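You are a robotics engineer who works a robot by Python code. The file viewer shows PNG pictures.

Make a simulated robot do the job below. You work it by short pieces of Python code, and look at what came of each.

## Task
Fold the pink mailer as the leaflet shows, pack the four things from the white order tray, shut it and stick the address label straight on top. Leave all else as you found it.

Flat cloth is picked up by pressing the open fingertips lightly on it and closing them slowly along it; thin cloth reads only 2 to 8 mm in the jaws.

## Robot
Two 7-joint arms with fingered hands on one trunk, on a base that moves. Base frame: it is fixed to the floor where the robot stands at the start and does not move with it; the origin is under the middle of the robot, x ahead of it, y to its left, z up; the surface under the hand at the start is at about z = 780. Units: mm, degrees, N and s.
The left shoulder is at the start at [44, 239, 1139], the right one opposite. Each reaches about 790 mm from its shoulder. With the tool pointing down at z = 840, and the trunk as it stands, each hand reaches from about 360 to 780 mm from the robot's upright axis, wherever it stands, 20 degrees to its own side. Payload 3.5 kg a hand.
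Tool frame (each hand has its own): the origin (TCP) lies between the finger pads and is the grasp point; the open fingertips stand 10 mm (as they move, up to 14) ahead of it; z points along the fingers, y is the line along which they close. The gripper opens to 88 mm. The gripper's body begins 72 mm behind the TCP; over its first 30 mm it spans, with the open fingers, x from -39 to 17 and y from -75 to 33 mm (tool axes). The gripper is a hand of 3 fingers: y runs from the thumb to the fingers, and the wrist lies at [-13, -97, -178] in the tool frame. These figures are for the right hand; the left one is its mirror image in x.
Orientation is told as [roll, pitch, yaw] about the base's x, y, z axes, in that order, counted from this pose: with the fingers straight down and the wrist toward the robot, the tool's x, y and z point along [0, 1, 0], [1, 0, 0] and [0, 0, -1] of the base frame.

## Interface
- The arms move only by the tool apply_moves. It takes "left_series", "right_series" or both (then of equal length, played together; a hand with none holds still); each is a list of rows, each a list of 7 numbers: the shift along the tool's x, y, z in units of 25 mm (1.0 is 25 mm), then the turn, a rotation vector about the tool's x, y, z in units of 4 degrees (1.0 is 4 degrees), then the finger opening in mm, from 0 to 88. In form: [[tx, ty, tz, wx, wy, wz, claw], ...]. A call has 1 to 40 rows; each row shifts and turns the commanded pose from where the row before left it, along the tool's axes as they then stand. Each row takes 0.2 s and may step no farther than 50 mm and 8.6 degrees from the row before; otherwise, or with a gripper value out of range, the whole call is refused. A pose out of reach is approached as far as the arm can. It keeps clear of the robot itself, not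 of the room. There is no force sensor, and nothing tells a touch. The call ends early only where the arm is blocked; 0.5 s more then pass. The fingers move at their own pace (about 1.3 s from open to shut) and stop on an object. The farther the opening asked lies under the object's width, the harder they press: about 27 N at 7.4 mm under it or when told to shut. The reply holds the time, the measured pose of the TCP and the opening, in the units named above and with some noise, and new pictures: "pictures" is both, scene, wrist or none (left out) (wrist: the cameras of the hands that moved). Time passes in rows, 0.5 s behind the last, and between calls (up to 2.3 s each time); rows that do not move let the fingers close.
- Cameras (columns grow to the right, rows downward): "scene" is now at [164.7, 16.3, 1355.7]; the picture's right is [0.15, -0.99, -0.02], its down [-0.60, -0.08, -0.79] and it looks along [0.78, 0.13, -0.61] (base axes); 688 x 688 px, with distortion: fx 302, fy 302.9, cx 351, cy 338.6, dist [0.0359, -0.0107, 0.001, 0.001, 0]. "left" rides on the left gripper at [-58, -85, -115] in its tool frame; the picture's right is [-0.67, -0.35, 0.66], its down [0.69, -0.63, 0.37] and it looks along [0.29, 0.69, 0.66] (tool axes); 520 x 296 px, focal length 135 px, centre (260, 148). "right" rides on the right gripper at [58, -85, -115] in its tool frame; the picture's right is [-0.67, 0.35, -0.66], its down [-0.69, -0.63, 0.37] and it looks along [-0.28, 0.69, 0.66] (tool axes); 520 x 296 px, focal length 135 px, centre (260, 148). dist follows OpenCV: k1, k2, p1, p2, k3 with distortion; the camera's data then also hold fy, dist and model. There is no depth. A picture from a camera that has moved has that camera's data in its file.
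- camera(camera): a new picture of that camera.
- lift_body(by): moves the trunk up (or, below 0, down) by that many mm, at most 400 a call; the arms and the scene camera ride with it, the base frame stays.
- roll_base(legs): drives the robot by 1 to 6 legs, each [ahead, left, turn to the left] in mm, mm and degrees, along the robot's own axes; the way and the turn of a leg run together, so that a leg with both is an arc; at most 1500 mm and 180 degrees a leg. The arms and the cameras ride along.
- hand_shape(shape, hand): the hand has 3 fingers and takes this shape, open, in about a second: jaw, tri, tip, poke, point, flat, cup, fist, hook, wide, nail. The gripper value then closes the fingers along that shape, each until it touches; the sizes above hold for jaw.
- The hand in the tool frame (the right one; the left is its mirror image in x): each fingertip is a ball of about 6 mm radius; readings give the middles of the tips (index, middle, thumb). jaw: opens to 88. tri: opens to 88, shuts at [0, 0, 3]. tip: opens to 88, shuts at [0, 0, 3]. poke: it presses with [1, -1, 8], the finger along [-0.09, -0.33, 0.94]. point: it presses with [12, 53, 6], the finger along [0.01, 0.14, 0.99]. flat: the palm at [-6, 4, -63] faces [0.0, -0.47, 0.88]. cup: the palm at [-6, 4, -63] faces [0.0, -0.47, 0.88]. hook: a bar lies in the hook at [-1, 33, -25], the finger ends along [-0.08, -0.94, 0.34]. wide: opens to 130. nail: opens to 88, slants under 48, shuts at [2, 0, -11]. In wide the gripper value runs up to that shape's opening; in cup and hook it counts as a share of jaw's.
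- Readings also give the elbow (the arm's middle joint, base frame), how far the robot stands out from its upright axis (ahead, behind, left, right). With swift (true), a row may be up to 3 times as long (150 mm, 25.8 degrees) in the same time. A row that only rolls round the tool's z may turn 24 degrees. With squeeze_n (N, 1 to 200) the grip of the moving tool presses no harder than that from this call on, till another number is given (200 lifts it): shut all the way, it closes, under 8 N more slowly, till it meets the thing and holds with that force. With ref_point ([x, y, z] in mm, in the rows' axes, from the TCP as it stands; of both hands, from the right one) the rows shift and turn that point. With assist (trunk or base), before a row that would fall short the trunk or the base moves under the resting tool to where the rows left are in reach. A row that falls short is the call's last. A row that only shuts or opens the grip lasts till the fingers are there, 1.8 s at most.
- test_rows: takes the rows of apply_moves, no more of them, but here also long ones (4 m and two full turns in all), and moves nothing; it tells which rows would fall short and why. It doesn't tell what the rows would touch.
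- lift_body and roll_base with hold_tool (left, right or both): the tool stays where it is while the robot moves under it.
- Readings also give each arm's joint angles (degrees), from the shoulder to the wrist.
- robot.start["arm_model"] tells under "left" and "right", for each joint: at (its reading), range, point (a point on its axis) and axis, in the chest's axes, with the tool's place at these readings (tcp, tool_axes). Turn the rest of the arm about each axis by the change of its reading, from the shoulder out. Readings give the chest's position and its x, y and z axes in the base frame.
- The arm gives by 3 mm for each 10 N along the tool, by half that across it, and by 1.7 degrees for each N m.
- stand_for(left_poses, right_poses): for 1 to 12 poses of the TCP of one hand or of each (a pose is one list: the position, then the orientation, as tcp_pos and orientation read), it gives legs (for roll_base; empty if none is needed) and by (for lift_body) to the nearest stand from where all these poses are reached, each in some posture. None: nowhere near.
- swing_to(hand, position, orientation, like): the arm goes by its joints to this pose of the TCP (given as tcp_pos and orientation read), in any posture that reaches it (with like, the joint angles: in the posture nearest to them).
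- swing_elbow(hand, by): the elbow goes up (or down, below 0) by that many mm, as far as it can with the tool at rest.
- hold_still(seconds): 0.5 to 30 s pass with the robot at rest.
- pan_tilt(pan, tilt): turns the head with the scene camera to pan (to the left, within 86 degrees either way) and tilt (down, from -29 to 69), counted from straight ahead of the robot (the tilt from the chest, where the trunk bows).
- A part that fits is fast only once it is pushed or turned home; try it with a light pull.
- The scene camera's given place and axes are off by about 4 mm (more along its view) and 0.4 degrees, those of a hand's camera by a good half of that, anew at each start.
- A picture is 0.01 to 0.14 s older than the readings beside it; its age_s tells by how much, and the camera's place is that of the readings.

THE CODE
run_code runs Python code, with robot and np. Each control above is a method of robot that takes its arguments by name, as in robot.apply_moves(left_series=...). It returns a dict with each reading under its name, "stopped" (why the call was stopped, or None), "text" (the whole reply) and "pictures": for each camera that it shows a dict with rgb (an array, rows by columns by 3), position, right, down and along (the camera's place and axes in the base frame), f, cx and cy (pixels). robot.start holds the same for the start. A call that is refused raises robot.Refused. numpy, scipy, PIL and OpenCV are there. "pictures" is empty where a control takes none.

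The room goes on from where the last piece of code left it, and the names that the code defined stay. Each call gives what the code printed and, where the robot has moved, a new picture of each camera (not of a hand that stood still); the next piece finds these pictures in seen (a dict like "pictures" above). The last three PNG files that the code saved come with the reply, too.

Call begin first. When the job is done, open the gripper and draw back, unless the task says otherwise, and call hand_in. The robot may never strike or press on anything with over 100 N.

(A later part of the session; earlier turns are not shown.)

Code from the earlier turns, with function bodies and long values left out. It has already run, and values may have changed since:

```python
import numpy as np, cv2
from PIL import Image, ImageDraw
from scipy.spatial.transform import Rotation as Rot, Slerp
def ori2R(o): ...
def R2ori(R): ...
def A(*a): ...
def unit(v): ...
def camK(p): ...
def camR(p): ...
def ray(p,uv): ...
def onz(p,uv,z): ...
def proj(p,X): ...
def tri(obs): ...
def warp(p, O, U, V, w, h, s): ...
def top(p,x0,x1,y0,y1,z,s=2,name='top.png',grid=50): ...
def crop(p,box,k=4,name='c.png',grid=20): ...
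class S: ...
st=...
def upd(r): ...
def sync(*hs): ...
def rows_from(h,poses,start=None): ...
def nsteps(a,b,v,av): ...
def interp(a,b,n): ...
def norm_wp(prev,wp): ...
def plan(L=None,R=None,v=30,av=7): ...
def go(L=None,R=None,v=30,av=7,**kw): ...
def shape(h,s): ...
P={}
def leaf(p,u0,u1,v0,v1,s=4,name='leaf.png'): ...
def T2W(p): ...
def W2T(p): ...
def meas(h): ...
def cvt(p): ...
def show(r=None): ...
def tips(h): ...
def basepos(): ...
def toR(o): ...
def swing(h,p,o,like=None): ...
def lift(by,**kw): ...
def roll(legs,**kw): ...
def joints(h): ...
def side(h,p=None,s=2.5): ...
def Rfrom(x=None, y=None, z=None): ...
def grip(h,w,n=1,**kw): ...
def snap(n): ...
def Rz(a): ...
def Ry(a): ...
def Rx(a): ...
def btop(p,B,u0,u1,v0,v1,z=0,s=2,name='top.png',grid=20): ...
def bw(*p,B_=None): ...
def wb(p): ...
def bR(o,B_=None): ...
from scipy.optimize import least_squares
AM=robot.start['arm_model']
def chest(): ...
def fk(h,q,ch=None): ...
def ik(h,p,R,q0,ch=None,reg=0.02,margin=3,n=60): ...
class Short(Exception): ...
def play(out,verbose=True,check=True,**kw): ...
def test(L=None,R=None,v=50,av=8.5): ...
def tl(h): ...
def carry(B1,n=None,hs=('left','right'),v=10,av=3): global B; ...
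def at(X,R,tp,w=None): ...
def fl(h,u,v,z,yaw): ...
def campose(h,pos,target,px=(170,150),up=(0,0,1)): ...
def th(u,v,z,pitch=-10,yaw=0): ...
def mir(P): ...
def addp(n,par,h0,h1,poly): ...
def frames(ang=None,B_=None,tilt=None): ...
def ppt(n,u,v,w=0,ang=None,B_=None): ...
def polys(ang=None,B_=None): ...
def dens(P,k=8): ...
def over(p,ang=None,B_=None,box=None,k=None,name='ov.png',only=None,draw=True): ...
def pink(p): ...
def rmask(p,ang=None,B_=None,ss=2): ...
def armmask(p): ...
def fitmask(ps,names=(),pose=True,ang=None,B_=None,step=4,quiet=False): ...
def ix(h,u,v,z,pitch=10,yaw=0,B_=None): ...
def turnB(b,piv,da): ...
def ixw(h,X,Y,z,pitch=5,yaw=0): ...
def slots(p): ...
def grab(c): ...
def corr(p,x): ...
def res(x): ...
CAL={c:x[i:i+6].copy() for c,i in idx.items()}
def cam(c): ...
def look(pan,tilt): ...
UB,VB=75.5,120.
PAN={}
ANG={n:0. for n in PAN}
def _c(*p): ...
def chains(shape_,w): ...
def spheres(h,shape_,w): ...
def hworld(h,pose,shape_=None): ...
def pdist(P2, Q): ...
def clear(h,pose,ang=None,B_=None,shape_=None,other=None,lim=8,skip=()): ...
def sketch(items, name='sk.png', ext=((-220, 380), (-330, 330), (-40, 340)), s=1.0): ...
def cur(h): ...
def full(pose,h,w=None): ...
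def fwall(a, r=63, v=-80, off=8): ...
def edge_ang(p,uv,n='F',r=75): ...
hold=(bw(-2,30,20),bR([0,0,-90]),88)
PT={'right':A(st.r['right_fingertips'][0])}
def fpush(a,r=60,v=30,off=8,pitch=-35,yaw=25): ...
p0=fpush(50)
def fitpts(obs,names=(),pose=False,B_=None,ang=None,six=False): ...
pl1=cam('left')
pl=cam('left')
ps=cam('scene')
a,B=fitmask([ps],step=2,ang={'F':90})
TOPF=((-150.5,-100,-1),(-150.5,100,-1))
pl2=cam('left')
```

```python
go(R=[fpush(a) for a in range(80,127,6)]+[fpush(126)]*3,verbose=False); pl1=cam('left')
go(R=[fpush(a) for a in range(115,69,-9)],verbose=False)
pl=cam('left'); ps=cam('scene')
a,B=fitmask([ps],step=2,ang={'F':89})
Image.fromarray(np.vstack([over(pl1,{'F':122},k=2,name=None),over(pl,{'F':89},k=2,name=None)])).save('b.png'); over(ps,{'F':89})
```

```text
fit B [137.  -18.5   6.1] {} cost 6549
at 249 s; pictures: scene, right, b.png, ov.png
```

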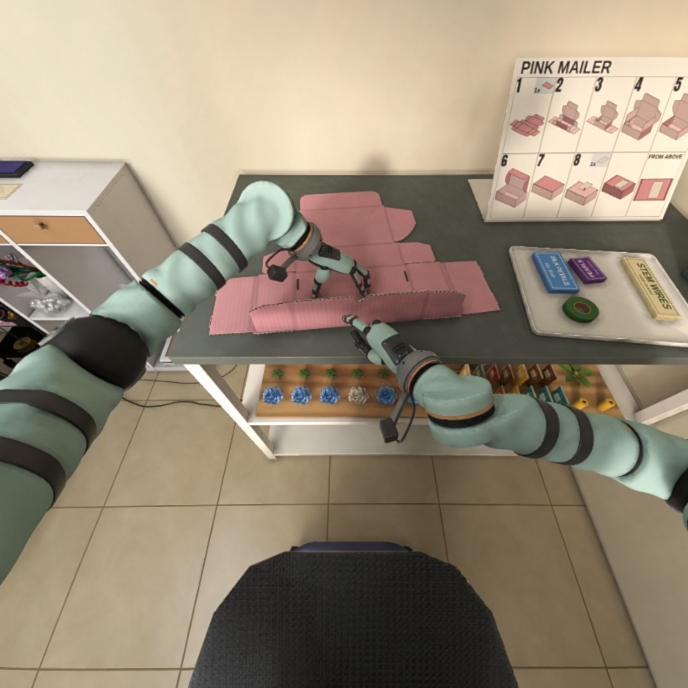

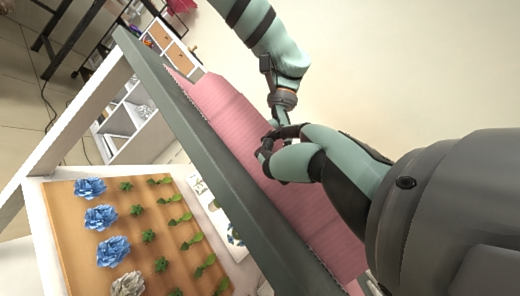

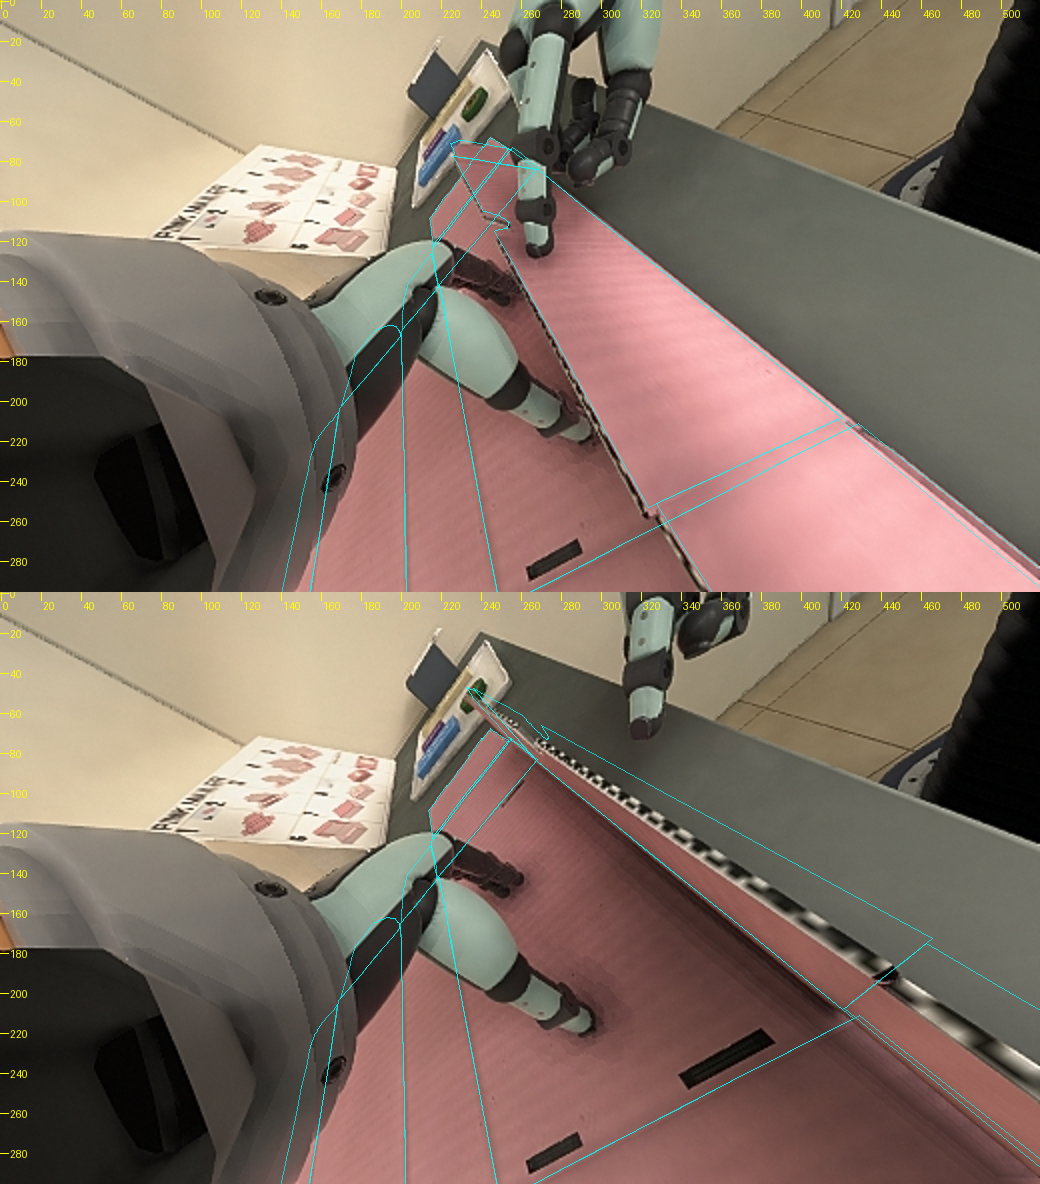

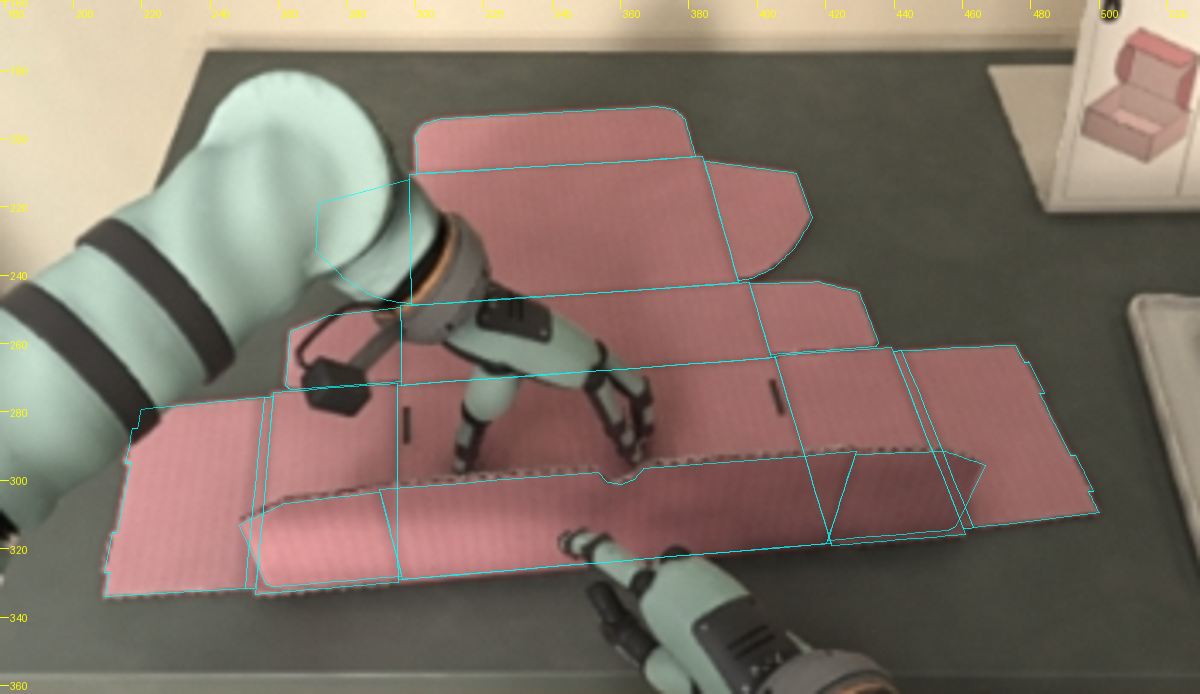

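```python
fitpts([(pl1,(291,207),'F',*TOPF),(pl1,(330,267),'F',*TOPF)],['F'],ang={'F':120})
a,_=fitpts([(pl,(340,121),'F',*TOPF),(pl,(420,175),'F',*TOPF)],['F'],ang={'F':85})
a,_=fitpts([(ps,(320,298.5),'F',*TOPF),(ps,(400,292),'F',*TOPF)],['F'],ang={'F':85})
```

```text
fit B [137.  -18.5   6.1] {'F': 124.8} res [ 2.5 -2.3]
fit B [137.  -18.5   6.1] {'F': 93.6} res [-0.3  0.2]
fit B [137.  -18.5   6.1] {'F': 93.1} res [-0.1  0.1]
at 249 s; pictures: none, as the robot has not moved
```

```python
ANG['F']=93.
go(L=[st.cmd['left'][0]+A(0,0,110),(A(100,250,200),[0,0,-45])],R=[st.cmd['right'][0]+A(-10,0,90),(A(20,-230,180),[0,-10,20])],verbose=False)
shape('right','jaw')
pA=look(35,35)
pB=corr(cvt(P[60]),CAL['scene'])
crop(pA,(0,100,460,560),2.2,'a.png',grid=40); crop(pB,(220,120,460,330),4,'b.png')
```

```text
at 258 s; pictures: scene, right, left, a.png, b.png
```

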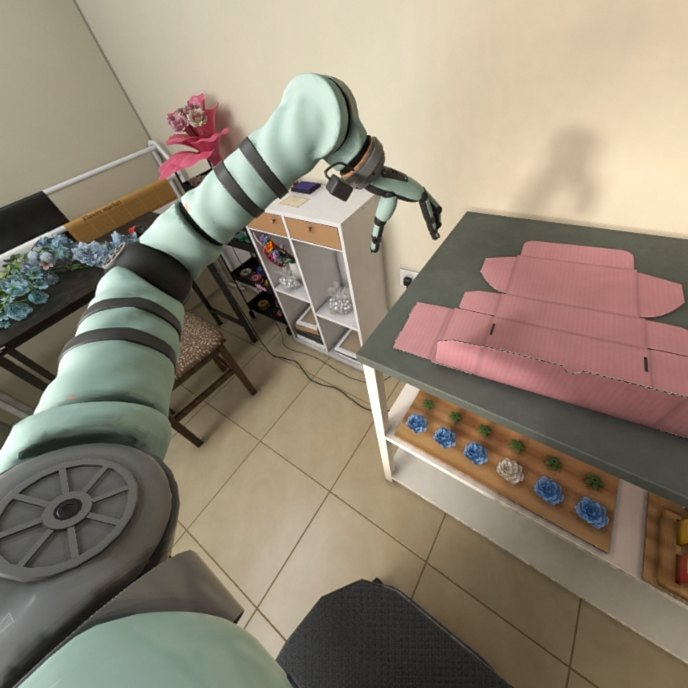

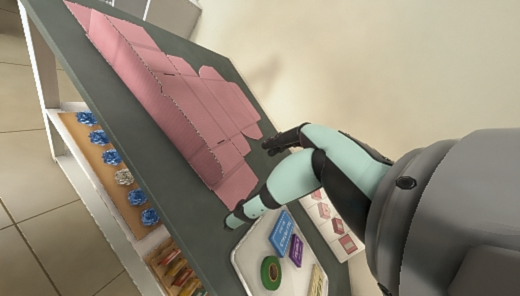

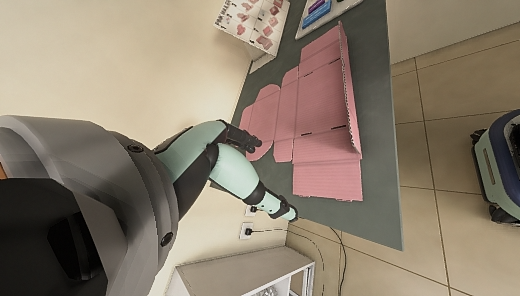

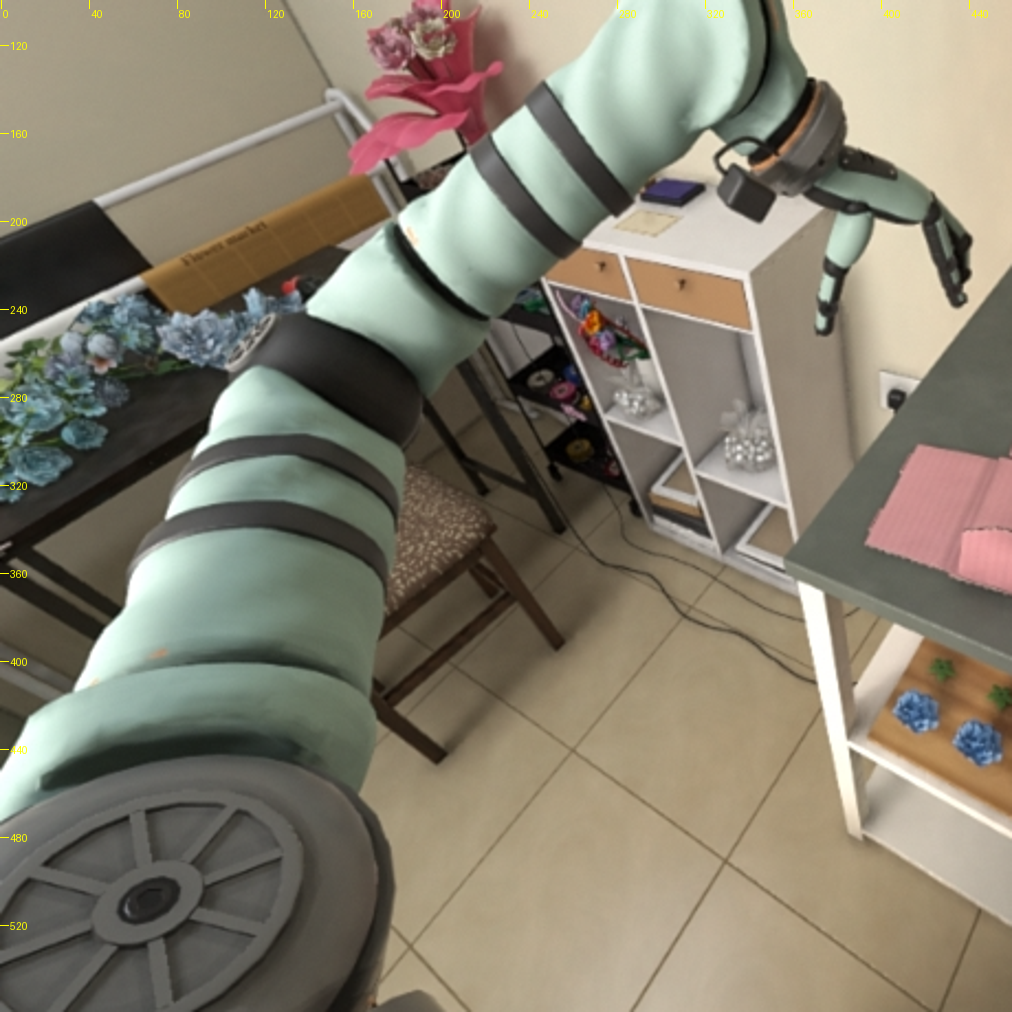

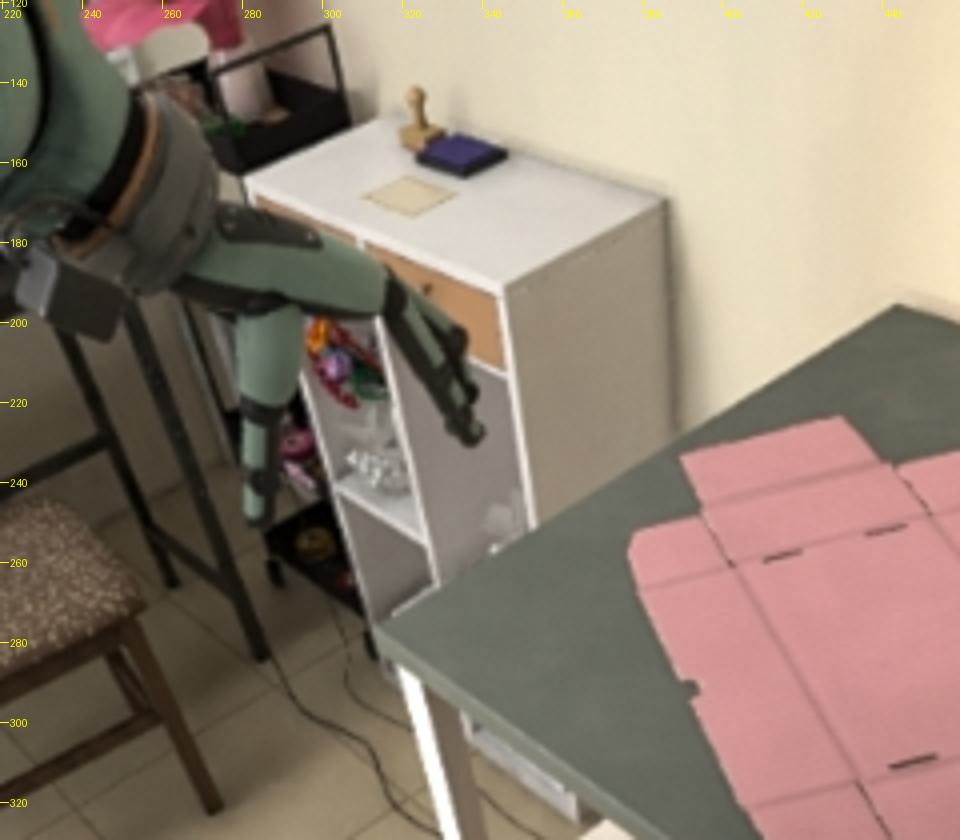

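```python
print(tri([(pA,(340,223)),(pB,(345,191))]))
print(onz(pA,[(358,353),(467,212)],0), onz(pA,[(254,393),(200,445)],-780))
ps=look(0,40); a,B=fitmask([ps],step=2)
```

```text
(array([377.7, 616. ,  25. ]), [array([0. , 0.2]), array([ 0. , -0.2])])
[[ -6.4 302.4   0. ]
 [589.7 305.4   0. ]] [[   8.5 1079.  -780. ]
 [-314.3 1101.7 -780. ]]
fit B [137.  -17.9   6. ] {} cost 5529
at 262 s; pictures: scene
```

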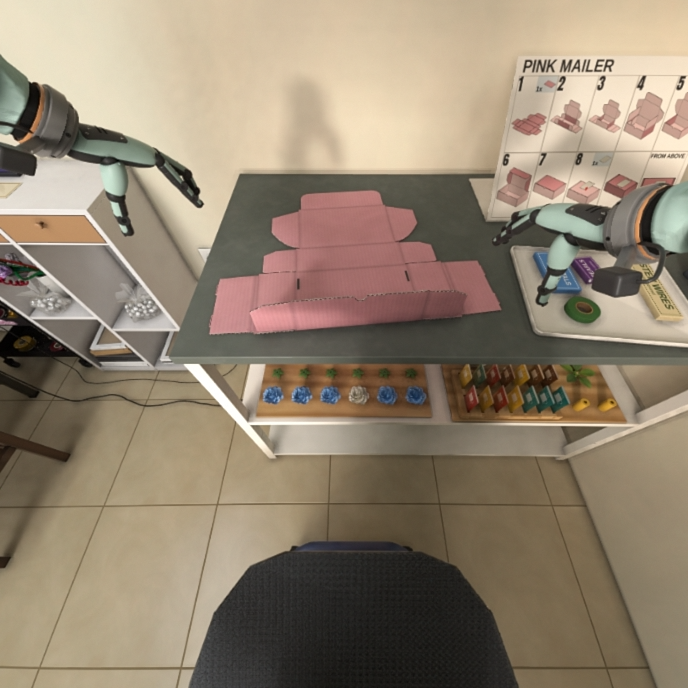

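```python
def chest_at(X,Y,hd=0,dz=0):
    # trunk as a function of height, from readings: z 357->x 18, 271->52, 197->84 ; bow 8.9, 15.5, 21.8
    z=271+dz; fx=np.interp(z,[130,197,271,357,500],[112,84,52,18,0]); bow=np.interp(z,[130,197,271,357,500],[27.5,21.8,15.5,8.9,0])
    return A(X,Y,z)+Rz(hd)@A(fx,0,0), Rz(hd)@Ry(bow)
def reach(h,poses,ch=None,q0=None,show_=True):
    q=A(joints(h) if q0 is None else q0); prev=fk(h,q,ch)[:2]+(0,); out=[]
    lo,hi=A(AM[h]['range']).T
    for ps_ in poses:
        nx=(ps_[0],toR(ps_[1]),0)
        for p_,R_,_ in interp(prev,nx,nsteps(prev,nx,40,10)): q,e=ik(h,p_,R_,q,ch,n=25)
        prev=nx; pts=fk(h,q,ch)[2]; out.append((q,e))
        if show_: print('  ',h[0],np.round(q).astype(int),'e%.0f'%e,'elbow',np.round(pts[3]),'wrist',np.round(pts[6]))
    return out
Bsave=B.copy(); B=A(135,177,35)
def thumbup(h,head,elev=0,rol=0):
    # hand axis (wrist to index tip) at box heading 'head', raised by elev; thumb side up, rolled by rol (palm turns up for rol>0)
    s=1 if h=='right' else -1
    R=Rfrom(x=[0,0,s],z=Rz(41*s)@A(1,0,0))
    return bR(Rz(head)@Ry(-elev)@Rx(-s*rol)@R)
def kpush(a,r=64,v=85,off=8.5):
    head=np.interp(a,[0,45,90,125],[-95,-108,-115,-112]); el=np.interp(a,[0,45,90,125],[14,8,-3,-12]); rol=np.interp(a,[0,45,90,125],[0,0,0,0])
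    return at(ppt('K',UB+r,v,-off,{'K':a}),thumbup('left',head,el,rol),PT['left'],0)
holdR=at(bw(-25,15,9),bR([0,-15,10]),A(0,3,4),0)
for a in (0,20,45,70,90,110,125): print(a,clear('left',kpush(a),{'K':a},shape_='point',other=(holdR,'jaw')),clear('right',holdR,{'K':a},shape_='jaw',skip=('base',)))
sketch([({'K':a},{'left':(kpush(a),'point'),'right':(holdR,'jaw')}) for a in (0,125)],s=.8,ext=((-260,380),(-300,380),(-120,340)))
ch=chest_at(-420,150)
reach('left',[kpush(a) for a in (0,45,90,125)],ch); reach('right',[holdR],ch)
B=Bsave
```

```text
0 {'K': ('i3', 0), 'lid': ('i3', 3), 'eKL': ('t3', 4)} {'F': ('t1', -8), 'table': ('t3', 3)}
20 {'K': ('i3', 1), 'lid': ('i3', 5), 'eKL': ('t3', 3)} {'F': ('t1', -8), 'table': ('t3', 3)}
45 {'K': ('i3', 2), 'lid': ('i3', 6), 'eKL': ('t3', 5)} {'F': ('t1', -8), 'table': ('t3', 3)}
70 {'K': ('i3', 3), 'lid': ('i3', 7), 'eKL': ('t3', 8)} {'F': ('t1', -8), 'table': ('t3', 3)}
90 {'K': ('i3', 3), 'lid': ('i3', 8), 'eKL': ('m2', 7)} {'F': ('t1', -8), 'table': ('t3', 3)}
110 {'K': ('i3', 3), 'eKL': ('m2', 1)} {'F': ('t1', -8), 'table': ('t3', 3)}
125 {'K': ('i3', 2), 'eKL': ('m2', 0)} {'F': ('t1', -8), 'table': ('t3', 3)}
   l [ 38  24  -2  50 161 -88   3] e0 elbow [-172.  488.   18.] wrist [117. 471. -74.]
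   l [ 42  32  -6  56 161 -95  19] e0 elbow [-153.  516.   45.] wrist [139. 485.  -8.]
   l [ 39  40 -11  74 154 -89  30] e0 elbow [-168.  553.   60.] wrist [124. 471.  51.]
   l [ 33  45 -13  92 141 -75  37] e0 elbow [-201.  580.   62.] wrist [ 83. 448.  72.]
   r [ 63  38 -53 112  51 -68  55] e0 elbow [ -79. -203.  112.] wrist [ 44.  95. 125.]
at 262 s; pictures: sk.png
```

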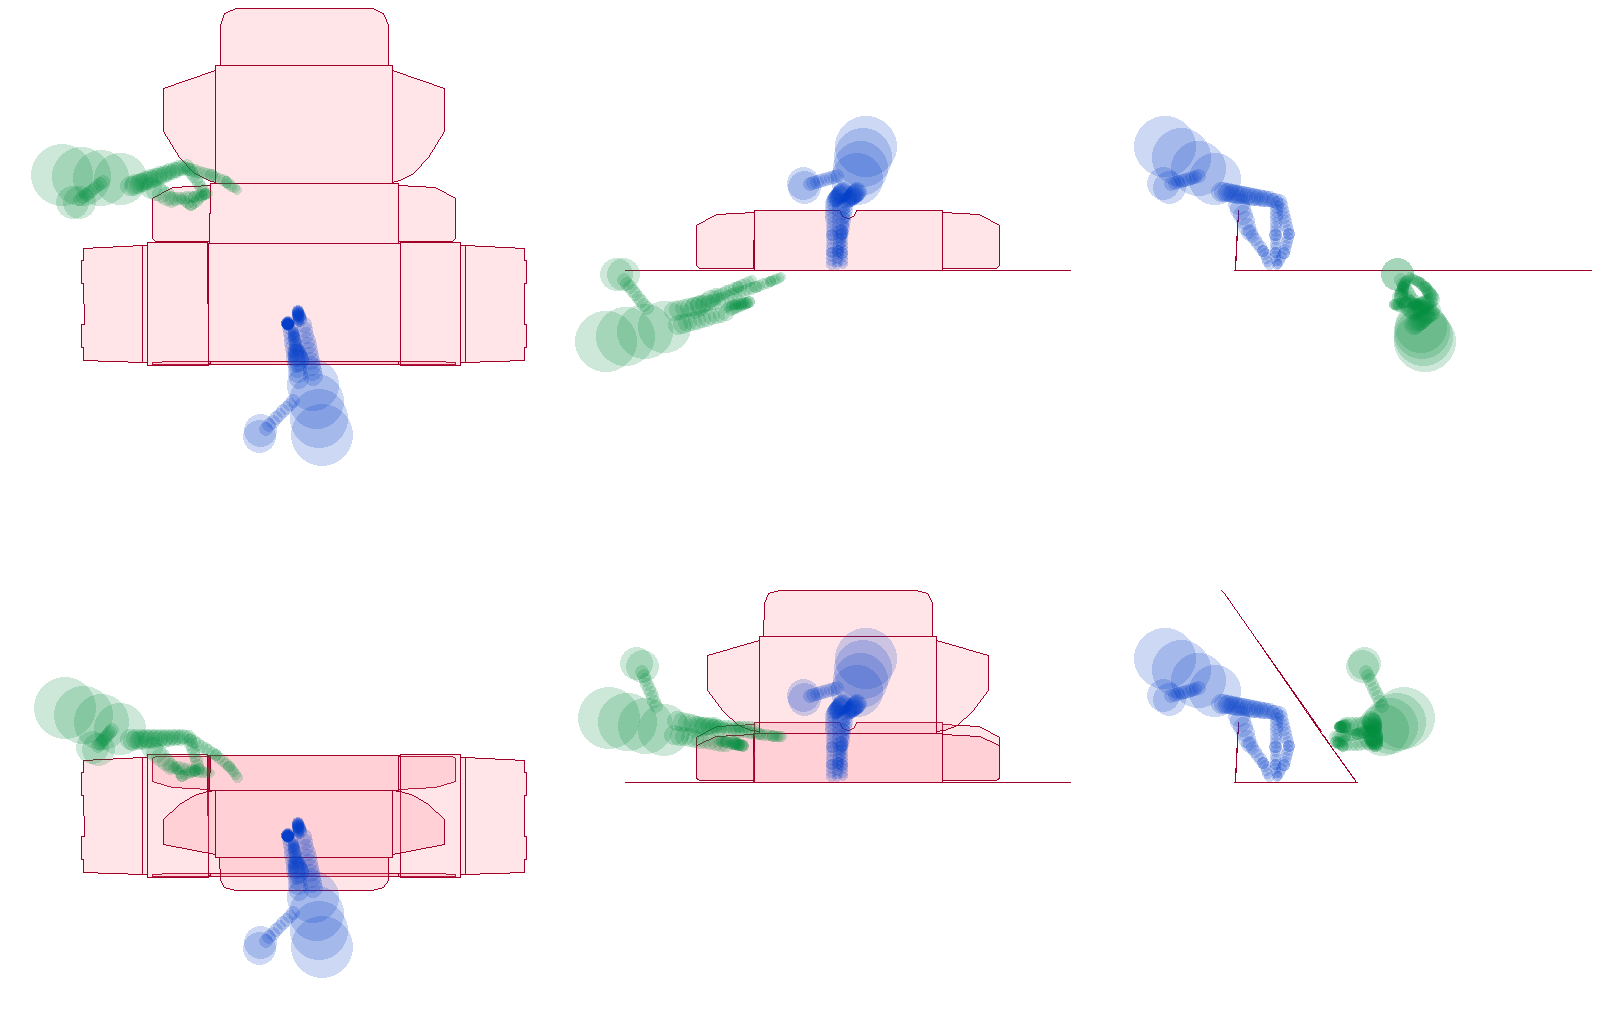

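```python
go(L=[(A(20,300,220),[0,0,-45])],verbose=False)
roll([[60,75,0]])
ps=cam('scene'); a,B=fitmask([ps],step=2)
gp=ppt('F',-UB-52,-30,-1); print(wb(gp))
go(R=[(gp+A(0,0,80),bR([0,0,0]),36)])
go(R=[gp],v=15)
print(clear('right',cur('right')))
pr=cam('right'); over(pr,name='b.png')
```

```text
t=267.8 | L [ 78.  375.6 221. ] [ -0.1  -0.1 -45. ] w81.1 | R [  80.1 -155.9  180.4] [  0.1 -10.4  20.1] w86.4 
base [-432.9   61.6    0.2]
fit B [136.8 -18.3   6. ] {} cost 3002
[-73.8 -30.   54. ]
t=271.3 | L [ 78.2 375.9 220.7] [  0.   0. -45.] w81.1 | R [ 66.  -56.4 134.4] [-0.4  0.1  5.9] w35.3 
   err right [-0.6 -0.5  0.4] [-0.4  0.1 -0.1] q [  86   61  -54  128   94 -112  112]
t=273.8 | L [ 77.7 375.3 221.4] [  0.   -0.1 -45. ] w81.1 | R [ 65.6 -55.   54. ] [-0.4  0.1  5.9] w35.2 
   err right [-0.9  0.9  0. ] [-0.4  0.1 -0.1] q [  75   58  -58  128   77 -106  110]
{}
at 275 s; pictures: scene, right, left, b.png
```

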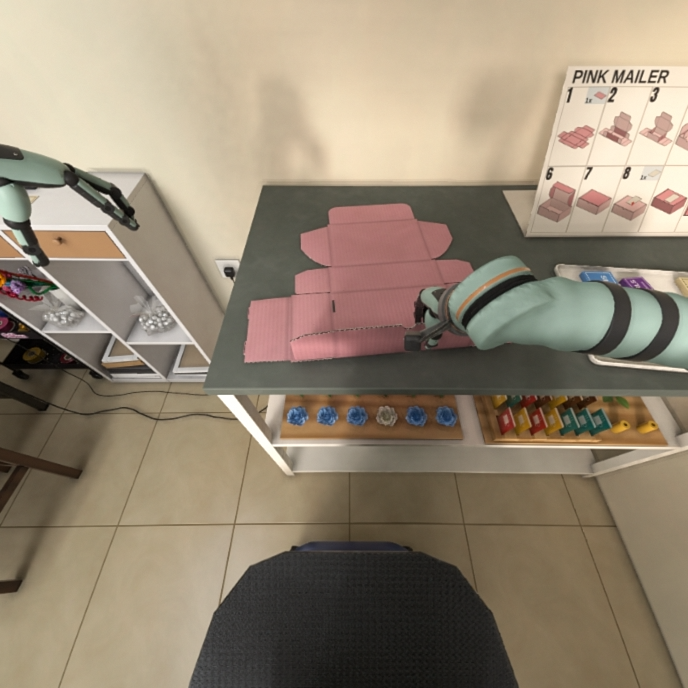

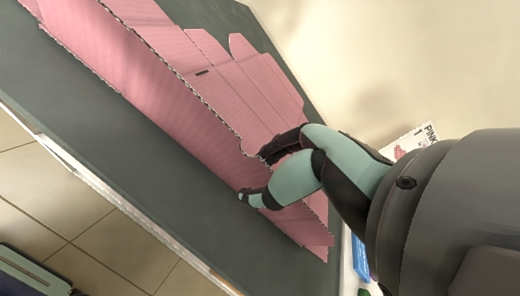

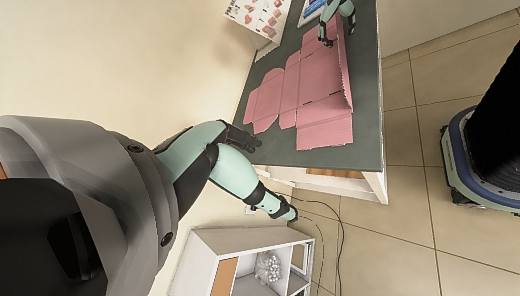

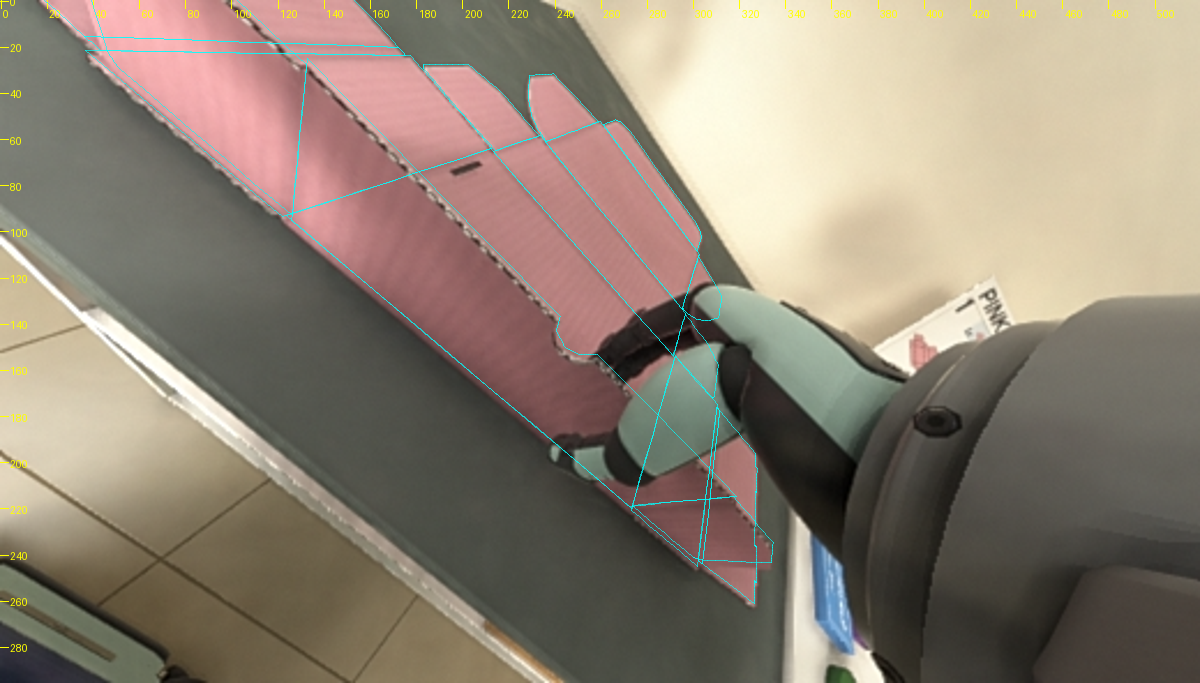

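```python
grip('right',0,squeeze_n=18); print(tl('right'),st.r['right_width'])
go(R=[st.cmd['right'][0]+A(0,0,2)],verbose=False)
carry([135,177,35],hs=('right',),v=12,av=2.5)
go(R=[st.cmd['right'][0]+A(0,0,-2)],verbose=False)
ps=cam('scene'); a,B=fitmask([ps],step=5); over(ps)
```

```text
r z53.2 tips [[5.0, 1.0, 3.6], [-10.4, 2.2, 3.7], [0.1, -7.5, 2.4]] tz [49.6 49.5 50.8] 0.0
t=285.1 | L [ 77.7 375.7 221.2] [ -0.1  -0.1 -45. ] w81.1 | R [ 92.5 112.5  56.8] [-0.   0.3 34.7] w0.0 
   err right [0.7 2.4 0.8] [-0.2  0.2 -0.2] q [ 83  33 -60 104  74 -91  78]
fit B [142.5 170.5  26.7] {} cost 5216
at 287 s; pictures: scene, right, ov.png
```

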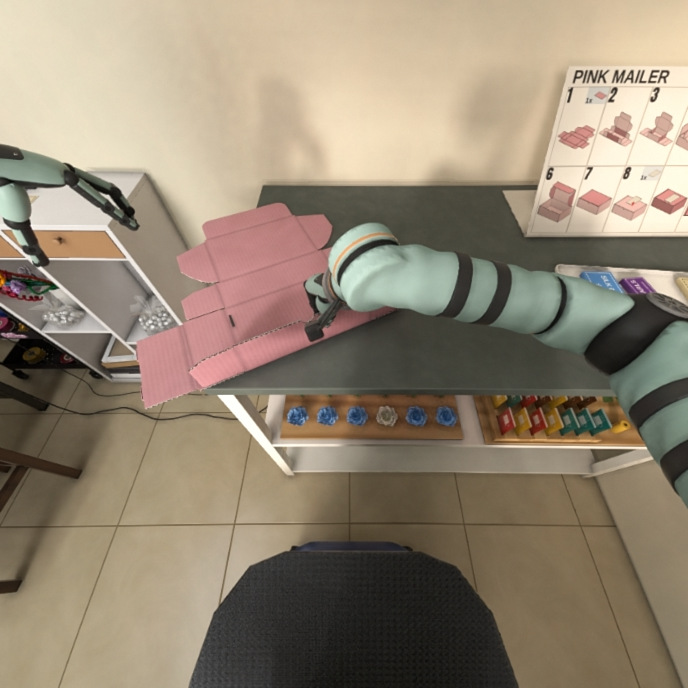

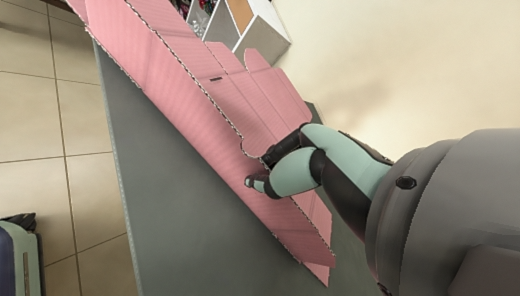

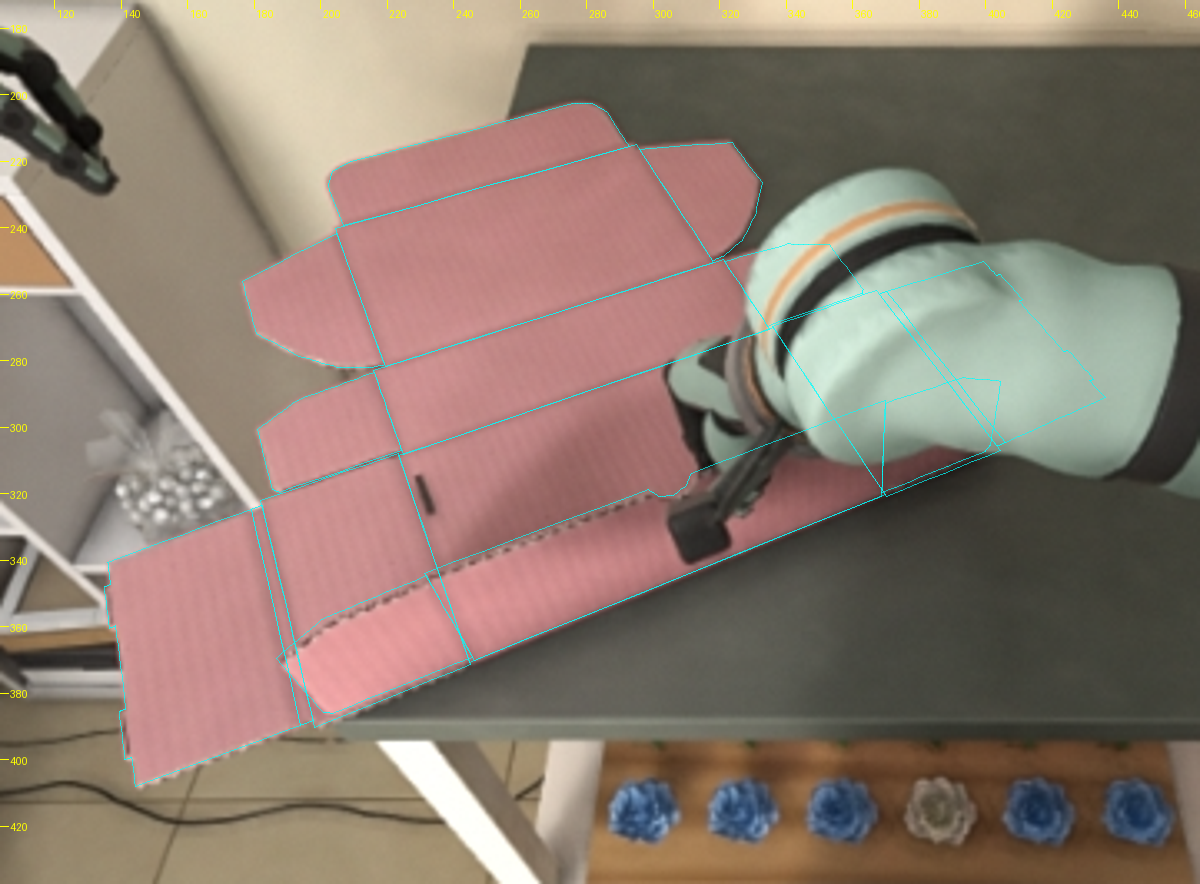

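```python
go(R=[st.cmd['right'][0]+A(0,0,2)],verbose=False)
carry([135,181,34],hs=('right',),v=8,av=1.5)
go(R=[st.cmd['right'][0]+A(0,0,-2)],verbose=False)
grip('right',30)
go(R=[st.cmd['right'][0]+A(0,0,70)],v=15,verbose=False)
roll([[10,85,0]])
ps=cam('scene'); a,B=fitmask([ps],step=4); over(ps); print(bw(139.5,85,0))
```

```text
t=291.9 | L [ 77.7 375.5 221.3] [ -0.1  -0.1 -45. ] w81.1 | R [ 91.7 114.8  56.7] [ 0.   0.3 42.1] w0.0 
   err right [-0.6  0.2  0.7] [-0.2  0.2 -0.1] q [ 82  33 -59 103  76 -86  67]
t=299.3 | L [ 88.6 459.6 220.4] [  0.   0. -45.] w81.1 | R [103.9 199.4 123.7] [ 0.1  0.3 42.4] w30.8 
base [-423.6  146.4   -0.1]
fit B [128.7 182.7  38.9] {} cost 4974
[184.  336.4   0. ]
at 300 s; pictures: scene, right, left, ov.png
```

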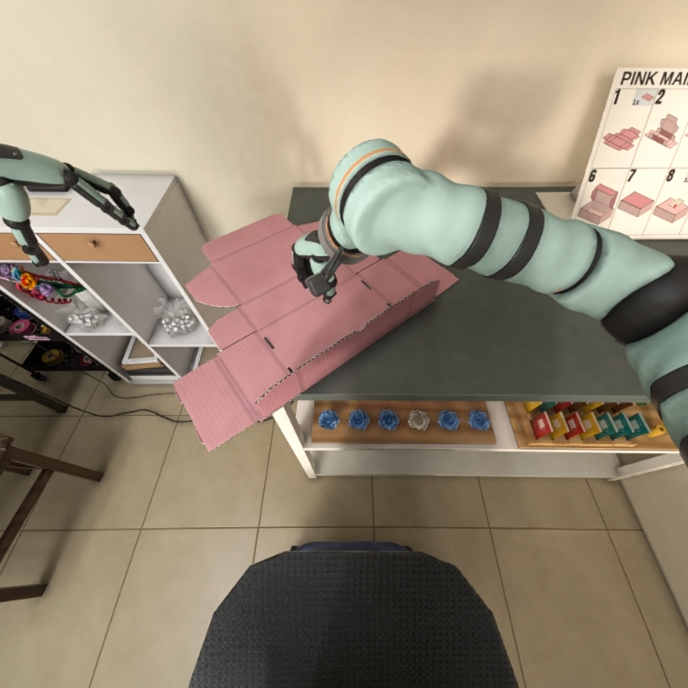

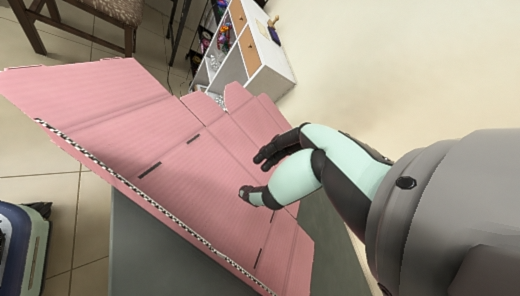

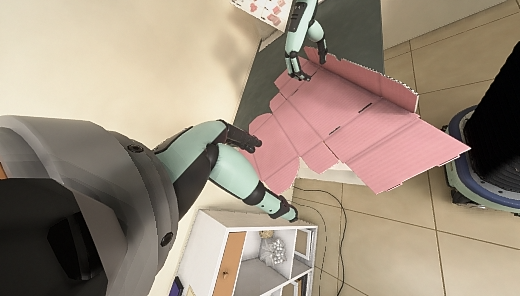

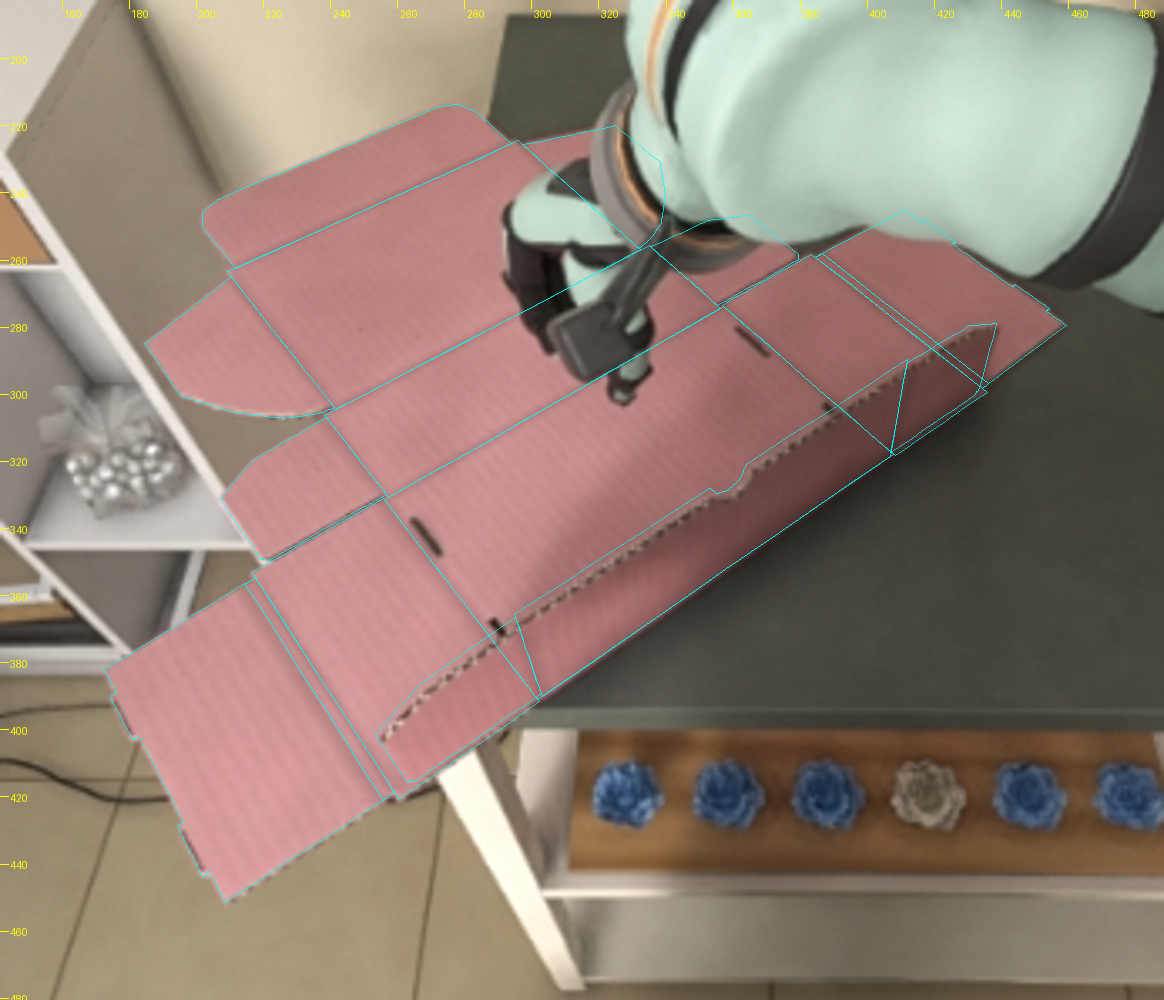

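```python
ANG['F']=91.
def armsph(h,q,ch=None):
    pts=fk(h,q,ch)[2]; out=[]
    for a,b,r in ((pts[1],pts[3],52),(pts[3],pts[5],44),(pts[5],pts[6],42)):
        for t in np.linspace(0,1,12): out.append([*(a*(1-t)+b*t),r])
    return A(out)
def armclear(h,q,ang=None,ch=None,lim=30):
    W=armsph(h,q,ch); F=frames(ang); res={}
    for n,p in PAN.items():
        d=pdist(p['poly'][:,:2],(W[:,:3]-F[n][1])@F[n][0])-W[:,3]
        if d.min()<lim: res[n]=round(float(d.min()))
    for nm_,lo,hi in (('table',(-8,-760,-780),(595,304,0)),('shelf',(378,616,-780),(620,1100,25)),('wall',(605,-900,-780),(900,2000,1500)),('leaflet',(385,-770,0),(560,-338,270)),('rwall',(-900,-1200,-780),(900,-815,1500))):
        d=np.linalg.norm(np.clip(A(lo)-W[:,:3],0,None)+np.clip(W[:,:3]-A(hi),0,None),axis=1)-W[:,3]
        if d.min()<lim: res[nm_]=round(float(d.min()))
    return res
grip('right',0,squeeze_n=200)
holdR=at(bw(-8,40,9),bR([0,-10,10]),A(0,2,4),0)
go(R=[(holdR[0]+A(0,0,110),holdR[1]),(holdR[0]+A(0,0,8),holdR[1])],v=20,verbose=False)
go(R=[(holdR[0]+A(0,0,-5),holdR[1])],v=4); print(tl('right'))
shape('left','point'); upd(robot.hold_still(seconds=0.5)); print(st.r['left_fingertips']); PT['left']=A(st.r['left_fingertips'][0])
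def kpush(a,r=62,v=82,off=8):
    xs=[0,45,90,125]
    return at(ppt('K',UB+r,v,-off,{'K':a}),thumbup('left',np.interp(a,xs,[-108,-114,-118,-116]),np.interp(a,xs,[15,9,-3,-12]),np.interp(a,xs,[0,0,-8,-25])),PT['left'],0)
k0=kpush(0); ax=unit(k0[1]@A(0,.65,.76))
app=[(A(170,540,150),Rot.from_matrix(k0[1]).as_matrix()),(A(170,540,-50),k0[1]),(k0[0]+A(0,0,-25),k0[1]),k0]
angs=[0,0,0,0,20,45,70,90,110,125]; poses=app+[kpush(a) for a in angs[4:]]
for (q,e),a,ps_ in zip(reach('left',poses),angs,poses): print(a,armclear('left',q,{'K':a}),clear('left',(ps_[0],ps_[1],0),{'K':a},other=(cur('right'),'jaw')),clear('right',cur('right'),{'K':a},skip=('base',)),armclear('right',joints('right'),{'K':a}))
test(L=app)
```

```text
t=309.2 | L [ 88.3 460.4 220.3] [  0.   -0.1 -45. ] w81.1 | R [ 94.9 206.9  11.5] [ -0.5 -10.3  49.1] w0.1 
   err right [-0.7  0.1  3.9] [-0.1 -0.6  0.2] q [ 70  33 -57 107  58 -71  54]
r z11.5 tips [[4.5, -3.7, 1.4], [-10.3, 0.3, 2.7], [-2.0, 5.1, -2.6]] tz [ 9.4  9.  15. ]
[[-10.9, 49.4, 1.7], [8.0, -6.2, -48.1], [-14.8, 26.1, -22.4]]
   l [  70   47   40    5  157 -150   50] e15 elbow [-83. 562. 193.] wrist [146. 673. 104.]
   l [  54   37  103    5   68 -128   14] e105 elbow [-141.  555.   91.] wrist [ 63. 643. -88.]
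   l [  62   19  107   11   72 -135   13] e4 elbow [-98. 463.  75.] wrist [125. 487. -96.]
   l [  63   23  106    5   71 -133   12] e6 elbow [-95. 479.  85.] wrist [135. 489. -79.]
   l [  66   24  106    5   70 -136   18] e15 elbow [-86. 483.  99.] wrist [149. 494. -55.]
   l [  69   25  108    5   68 -142   25] e29 elbow [-76. 483. 114.] wrist [164. 494. -28.]
   l [  72   26  109    5   63 -147   35] e52 elbow [-66. 481. 128.] wrist [177. 489.  -4.]
   l [  75   26  113    5   57 -150   42] e71 elbow [-60. 476. 136.] wrist [185. 480.  10.]
   l [  76   25  125    5   41 -150   52] e96 elbow [-58. 469. 135.] wrist [188. 467.  12.]
   l [  77   24  134    5   29 -149   57] e112 elbow [-57. 462. 133.] wrist [188. 457.   9.]
0 {} {} {'F': ('wrist', 8), 'table': ('i3', -1)} {'F': 19}
0 {} {} {'F': ('wrist', 8), 'table': ('i3', -1)} {'F': 19}
0 {'IL': 14} {} {'F': ('wrist', 8), 'table': ('i3', -1)} {'F': 19}
0 {'IL': 21} {'K': ('i3', -2), 'lid': ('i3', 1), 'eKL': ('t3', 3), 'dL': ('t3', 4)} {'F': ('wrist', 8), 'table': ('i3', -1)} {'F': 19}
20 {'IL': 30} {'K': ('i3', 0), 'lid': ('i3', 3), 'eKL': ('t3', 5), 'dL': ('t3', 6)} {'F': ('wrist', 8), 'table': ('i3', -1)} {'F': 19}
45 {} {'K': ('i3', 3), 'lid': ('i3', 6)} {'F': ('wrist', 8), 'table': ('i3', -1)} {'F': 19}
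70 {} {'K': ('i3', 5)} {'F': ('wrist', 8), 'table': ('i3', -1)} {'F': 19}
90 {} {'K': ('i3', 5)} {'F': ('wrist', 8), 'table': ('i3', -1)} {'F': 19}
110 {} {'K': ('i3', 4), 'eKL': ('m2', 5)} {'F': ('wrist', 8), 'table': ('i3', -1)} {'F': 19}
125 {} {'K': ('i3', 3), 'eKL': ('m1', 4)} {'F': ('wrist', 8), 'lid': ('m1', 3), 'table': ('i3', -1)} {'F': 19, 'lid': 22, 'tuck': 23}
['left hand would fall short: row 11, 12, 13, 14, 15, 16 (row 11: joint 5 at its end (1 is at the shoulder); short by 6.0 mm and 4.0 degrees; another posture of the arm reaches the last pose; with assist the robot looks for a place from which the rows are in reach)']
at 312 s; pictures: scene, right, left
```

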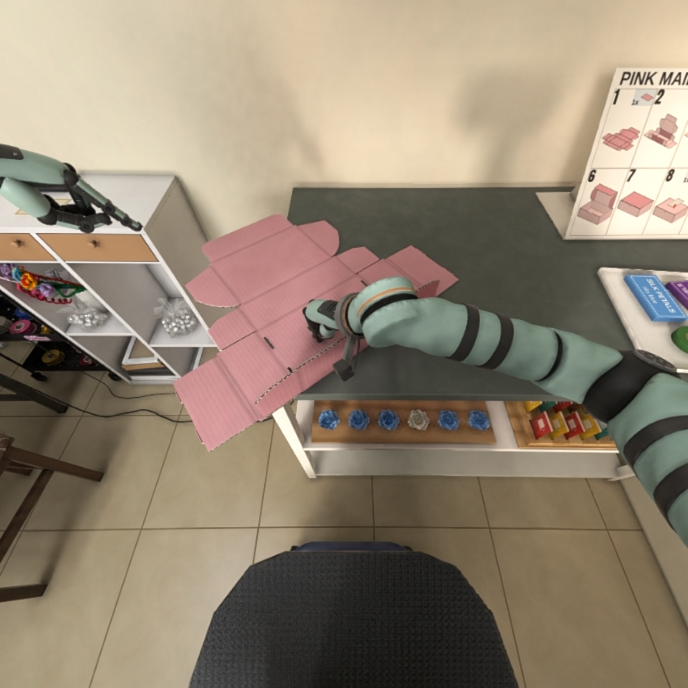

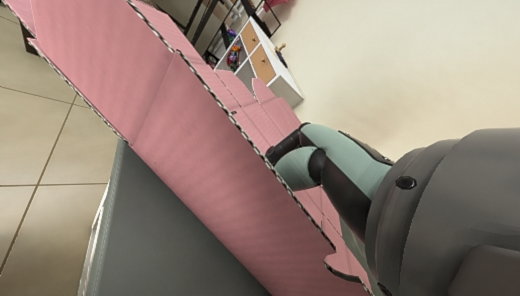

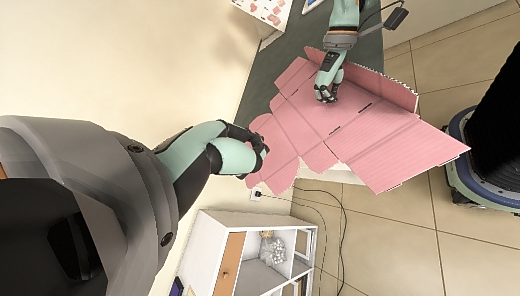

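```python
go(R=[(st.cmd['right'][0]+A(0,0,30),None,14),(st.cmd['right'][0]+A(-40,-40,210),None,14)],v=20,verbose=False)
roll([[60,25,0]]); lift(-60)
ps=cam('scene'); a,B=fitmask([ps],step=2)
k0=kpush(0)
app=[(A(150,470,110),k0[1]),(A(140,510,40),k0[1]),(A(140,510,-55),k0[1]),(k0[0]+A(0,0,-30),k0[1]),k0]
angs=[0,0,0,0,0,20,45,70,90,110,125]; poses=app+[kpush(a) for a in angs[5:]]
for (q,e),a,ps_ in zip(reach('left',poses),angs,poses): print(a,armclear('left',q,{'K':a}),clear('left',(ps_[0],ps_[1],0),{'K':a}))
test(L=poses)
```

```text
t=316.1 | L [147.9 485.1 221. ] [  0.   -0.1 -45. ] w0.0 | R [112.3 192.3 219.1] [ -0.3 -10.2  49.1] w12.3 
base [-364.9  173.    -0.1]
t=317.4 | L [147.5 484.7 162.7] [  0.   -0.1 -45. ] w0.0 | R [111.8 192.2 158.9] [ -0.3 -10.   48.9] w12.3 
chest [-280.3  172.9  198.7] [0.9141, 0.1639, -0.3708] [-76.0, 378.0]
fit B [128.6 182.7  38.8] {} cost 5284
   l [ 33  36  26  89 161 -98  51] e0 elbow [-137.  582.  -45.] wrist [139. 610.  61.]
   l [  42   21   50   77  161 -138   73] e9 elbow [-103.  511.  -69.] wrist [128. 647. -13.]
   l [  36   25   38   59  161 -132   47] e14 elbow [-125.  534.  -69.] wrist [ 126.  644. -108.]
   l [  36    0   38   83  141 -124   48] e0 elbow [-142.  409. -104.] wrist [ 129.  488. -104.]
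   l [  36    0   38   89  140 -122   52] e0 elbow [-142.  408. -104.] wrist [129. 488. -74.]
   l [  37    3   35   92  141 -121   58] e0 elbow [-135.  423. -101.] wrist [135. 492. -45.]
   l [  37    7   32   97  142 -121   64] e0 elbow [-131.  438.  -99.] wrist [134. 491. -11.]
   l [  36   11   28  105  140 -118   76] e0 elbow [-135.  459.  -97.] wrist [122. 484.  27.]
   l [  34   14   24  111  139 -117   84] e0 elbow [-139.  475.  -95.] wrist [109. 473.  49.]
   l [  31   16   21  119  134 -113   97] e0 elbow [-154.  486.  -97.] wrist [ 85. 459.  65.]
   l [  29   17   19  125  130 -110  106] e0 elbow [-166.  494.  -98.] wrist [ 67. 447.  72.]
0 {} {}
0 {} {}
0 {} {}
0 {} {}
0 {} {'K': ('i3', -2), 'lid': ('i3', 1), 'eKL': ('t3', 3), 'dL': ('t3', 4)}
20 {} {'K': ('i3', 0), 'lid': ('i3', 3), 'eKL': ('t3', 5), 'dL': ('t3', 6)}
45 {} {'K': ('i3', 3), 'lid': ('i3', 6)}
70 {'IL': 25} {'K': ('i3', 5)}
90 {'IL': 22} {'K': ('i3', 5)}
110 {'IL': 20} {'K': ('i3', 4), 'eKL': ('m2', 5)}
125 {'IL': 22} {'K': ('i3', 3), 'eKL': ('m1', 4)}
['left hand would fall short: row 15, 16 (row 15: joint 5 at its end (1 is at the shoulder); short by 11.0 mm and 0.0 degrees; another posture of the arm reaches the last pose; with assist the robot looks for a place from which the rows are in reach)']
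at 317 s; pictures: scene, right, left
```

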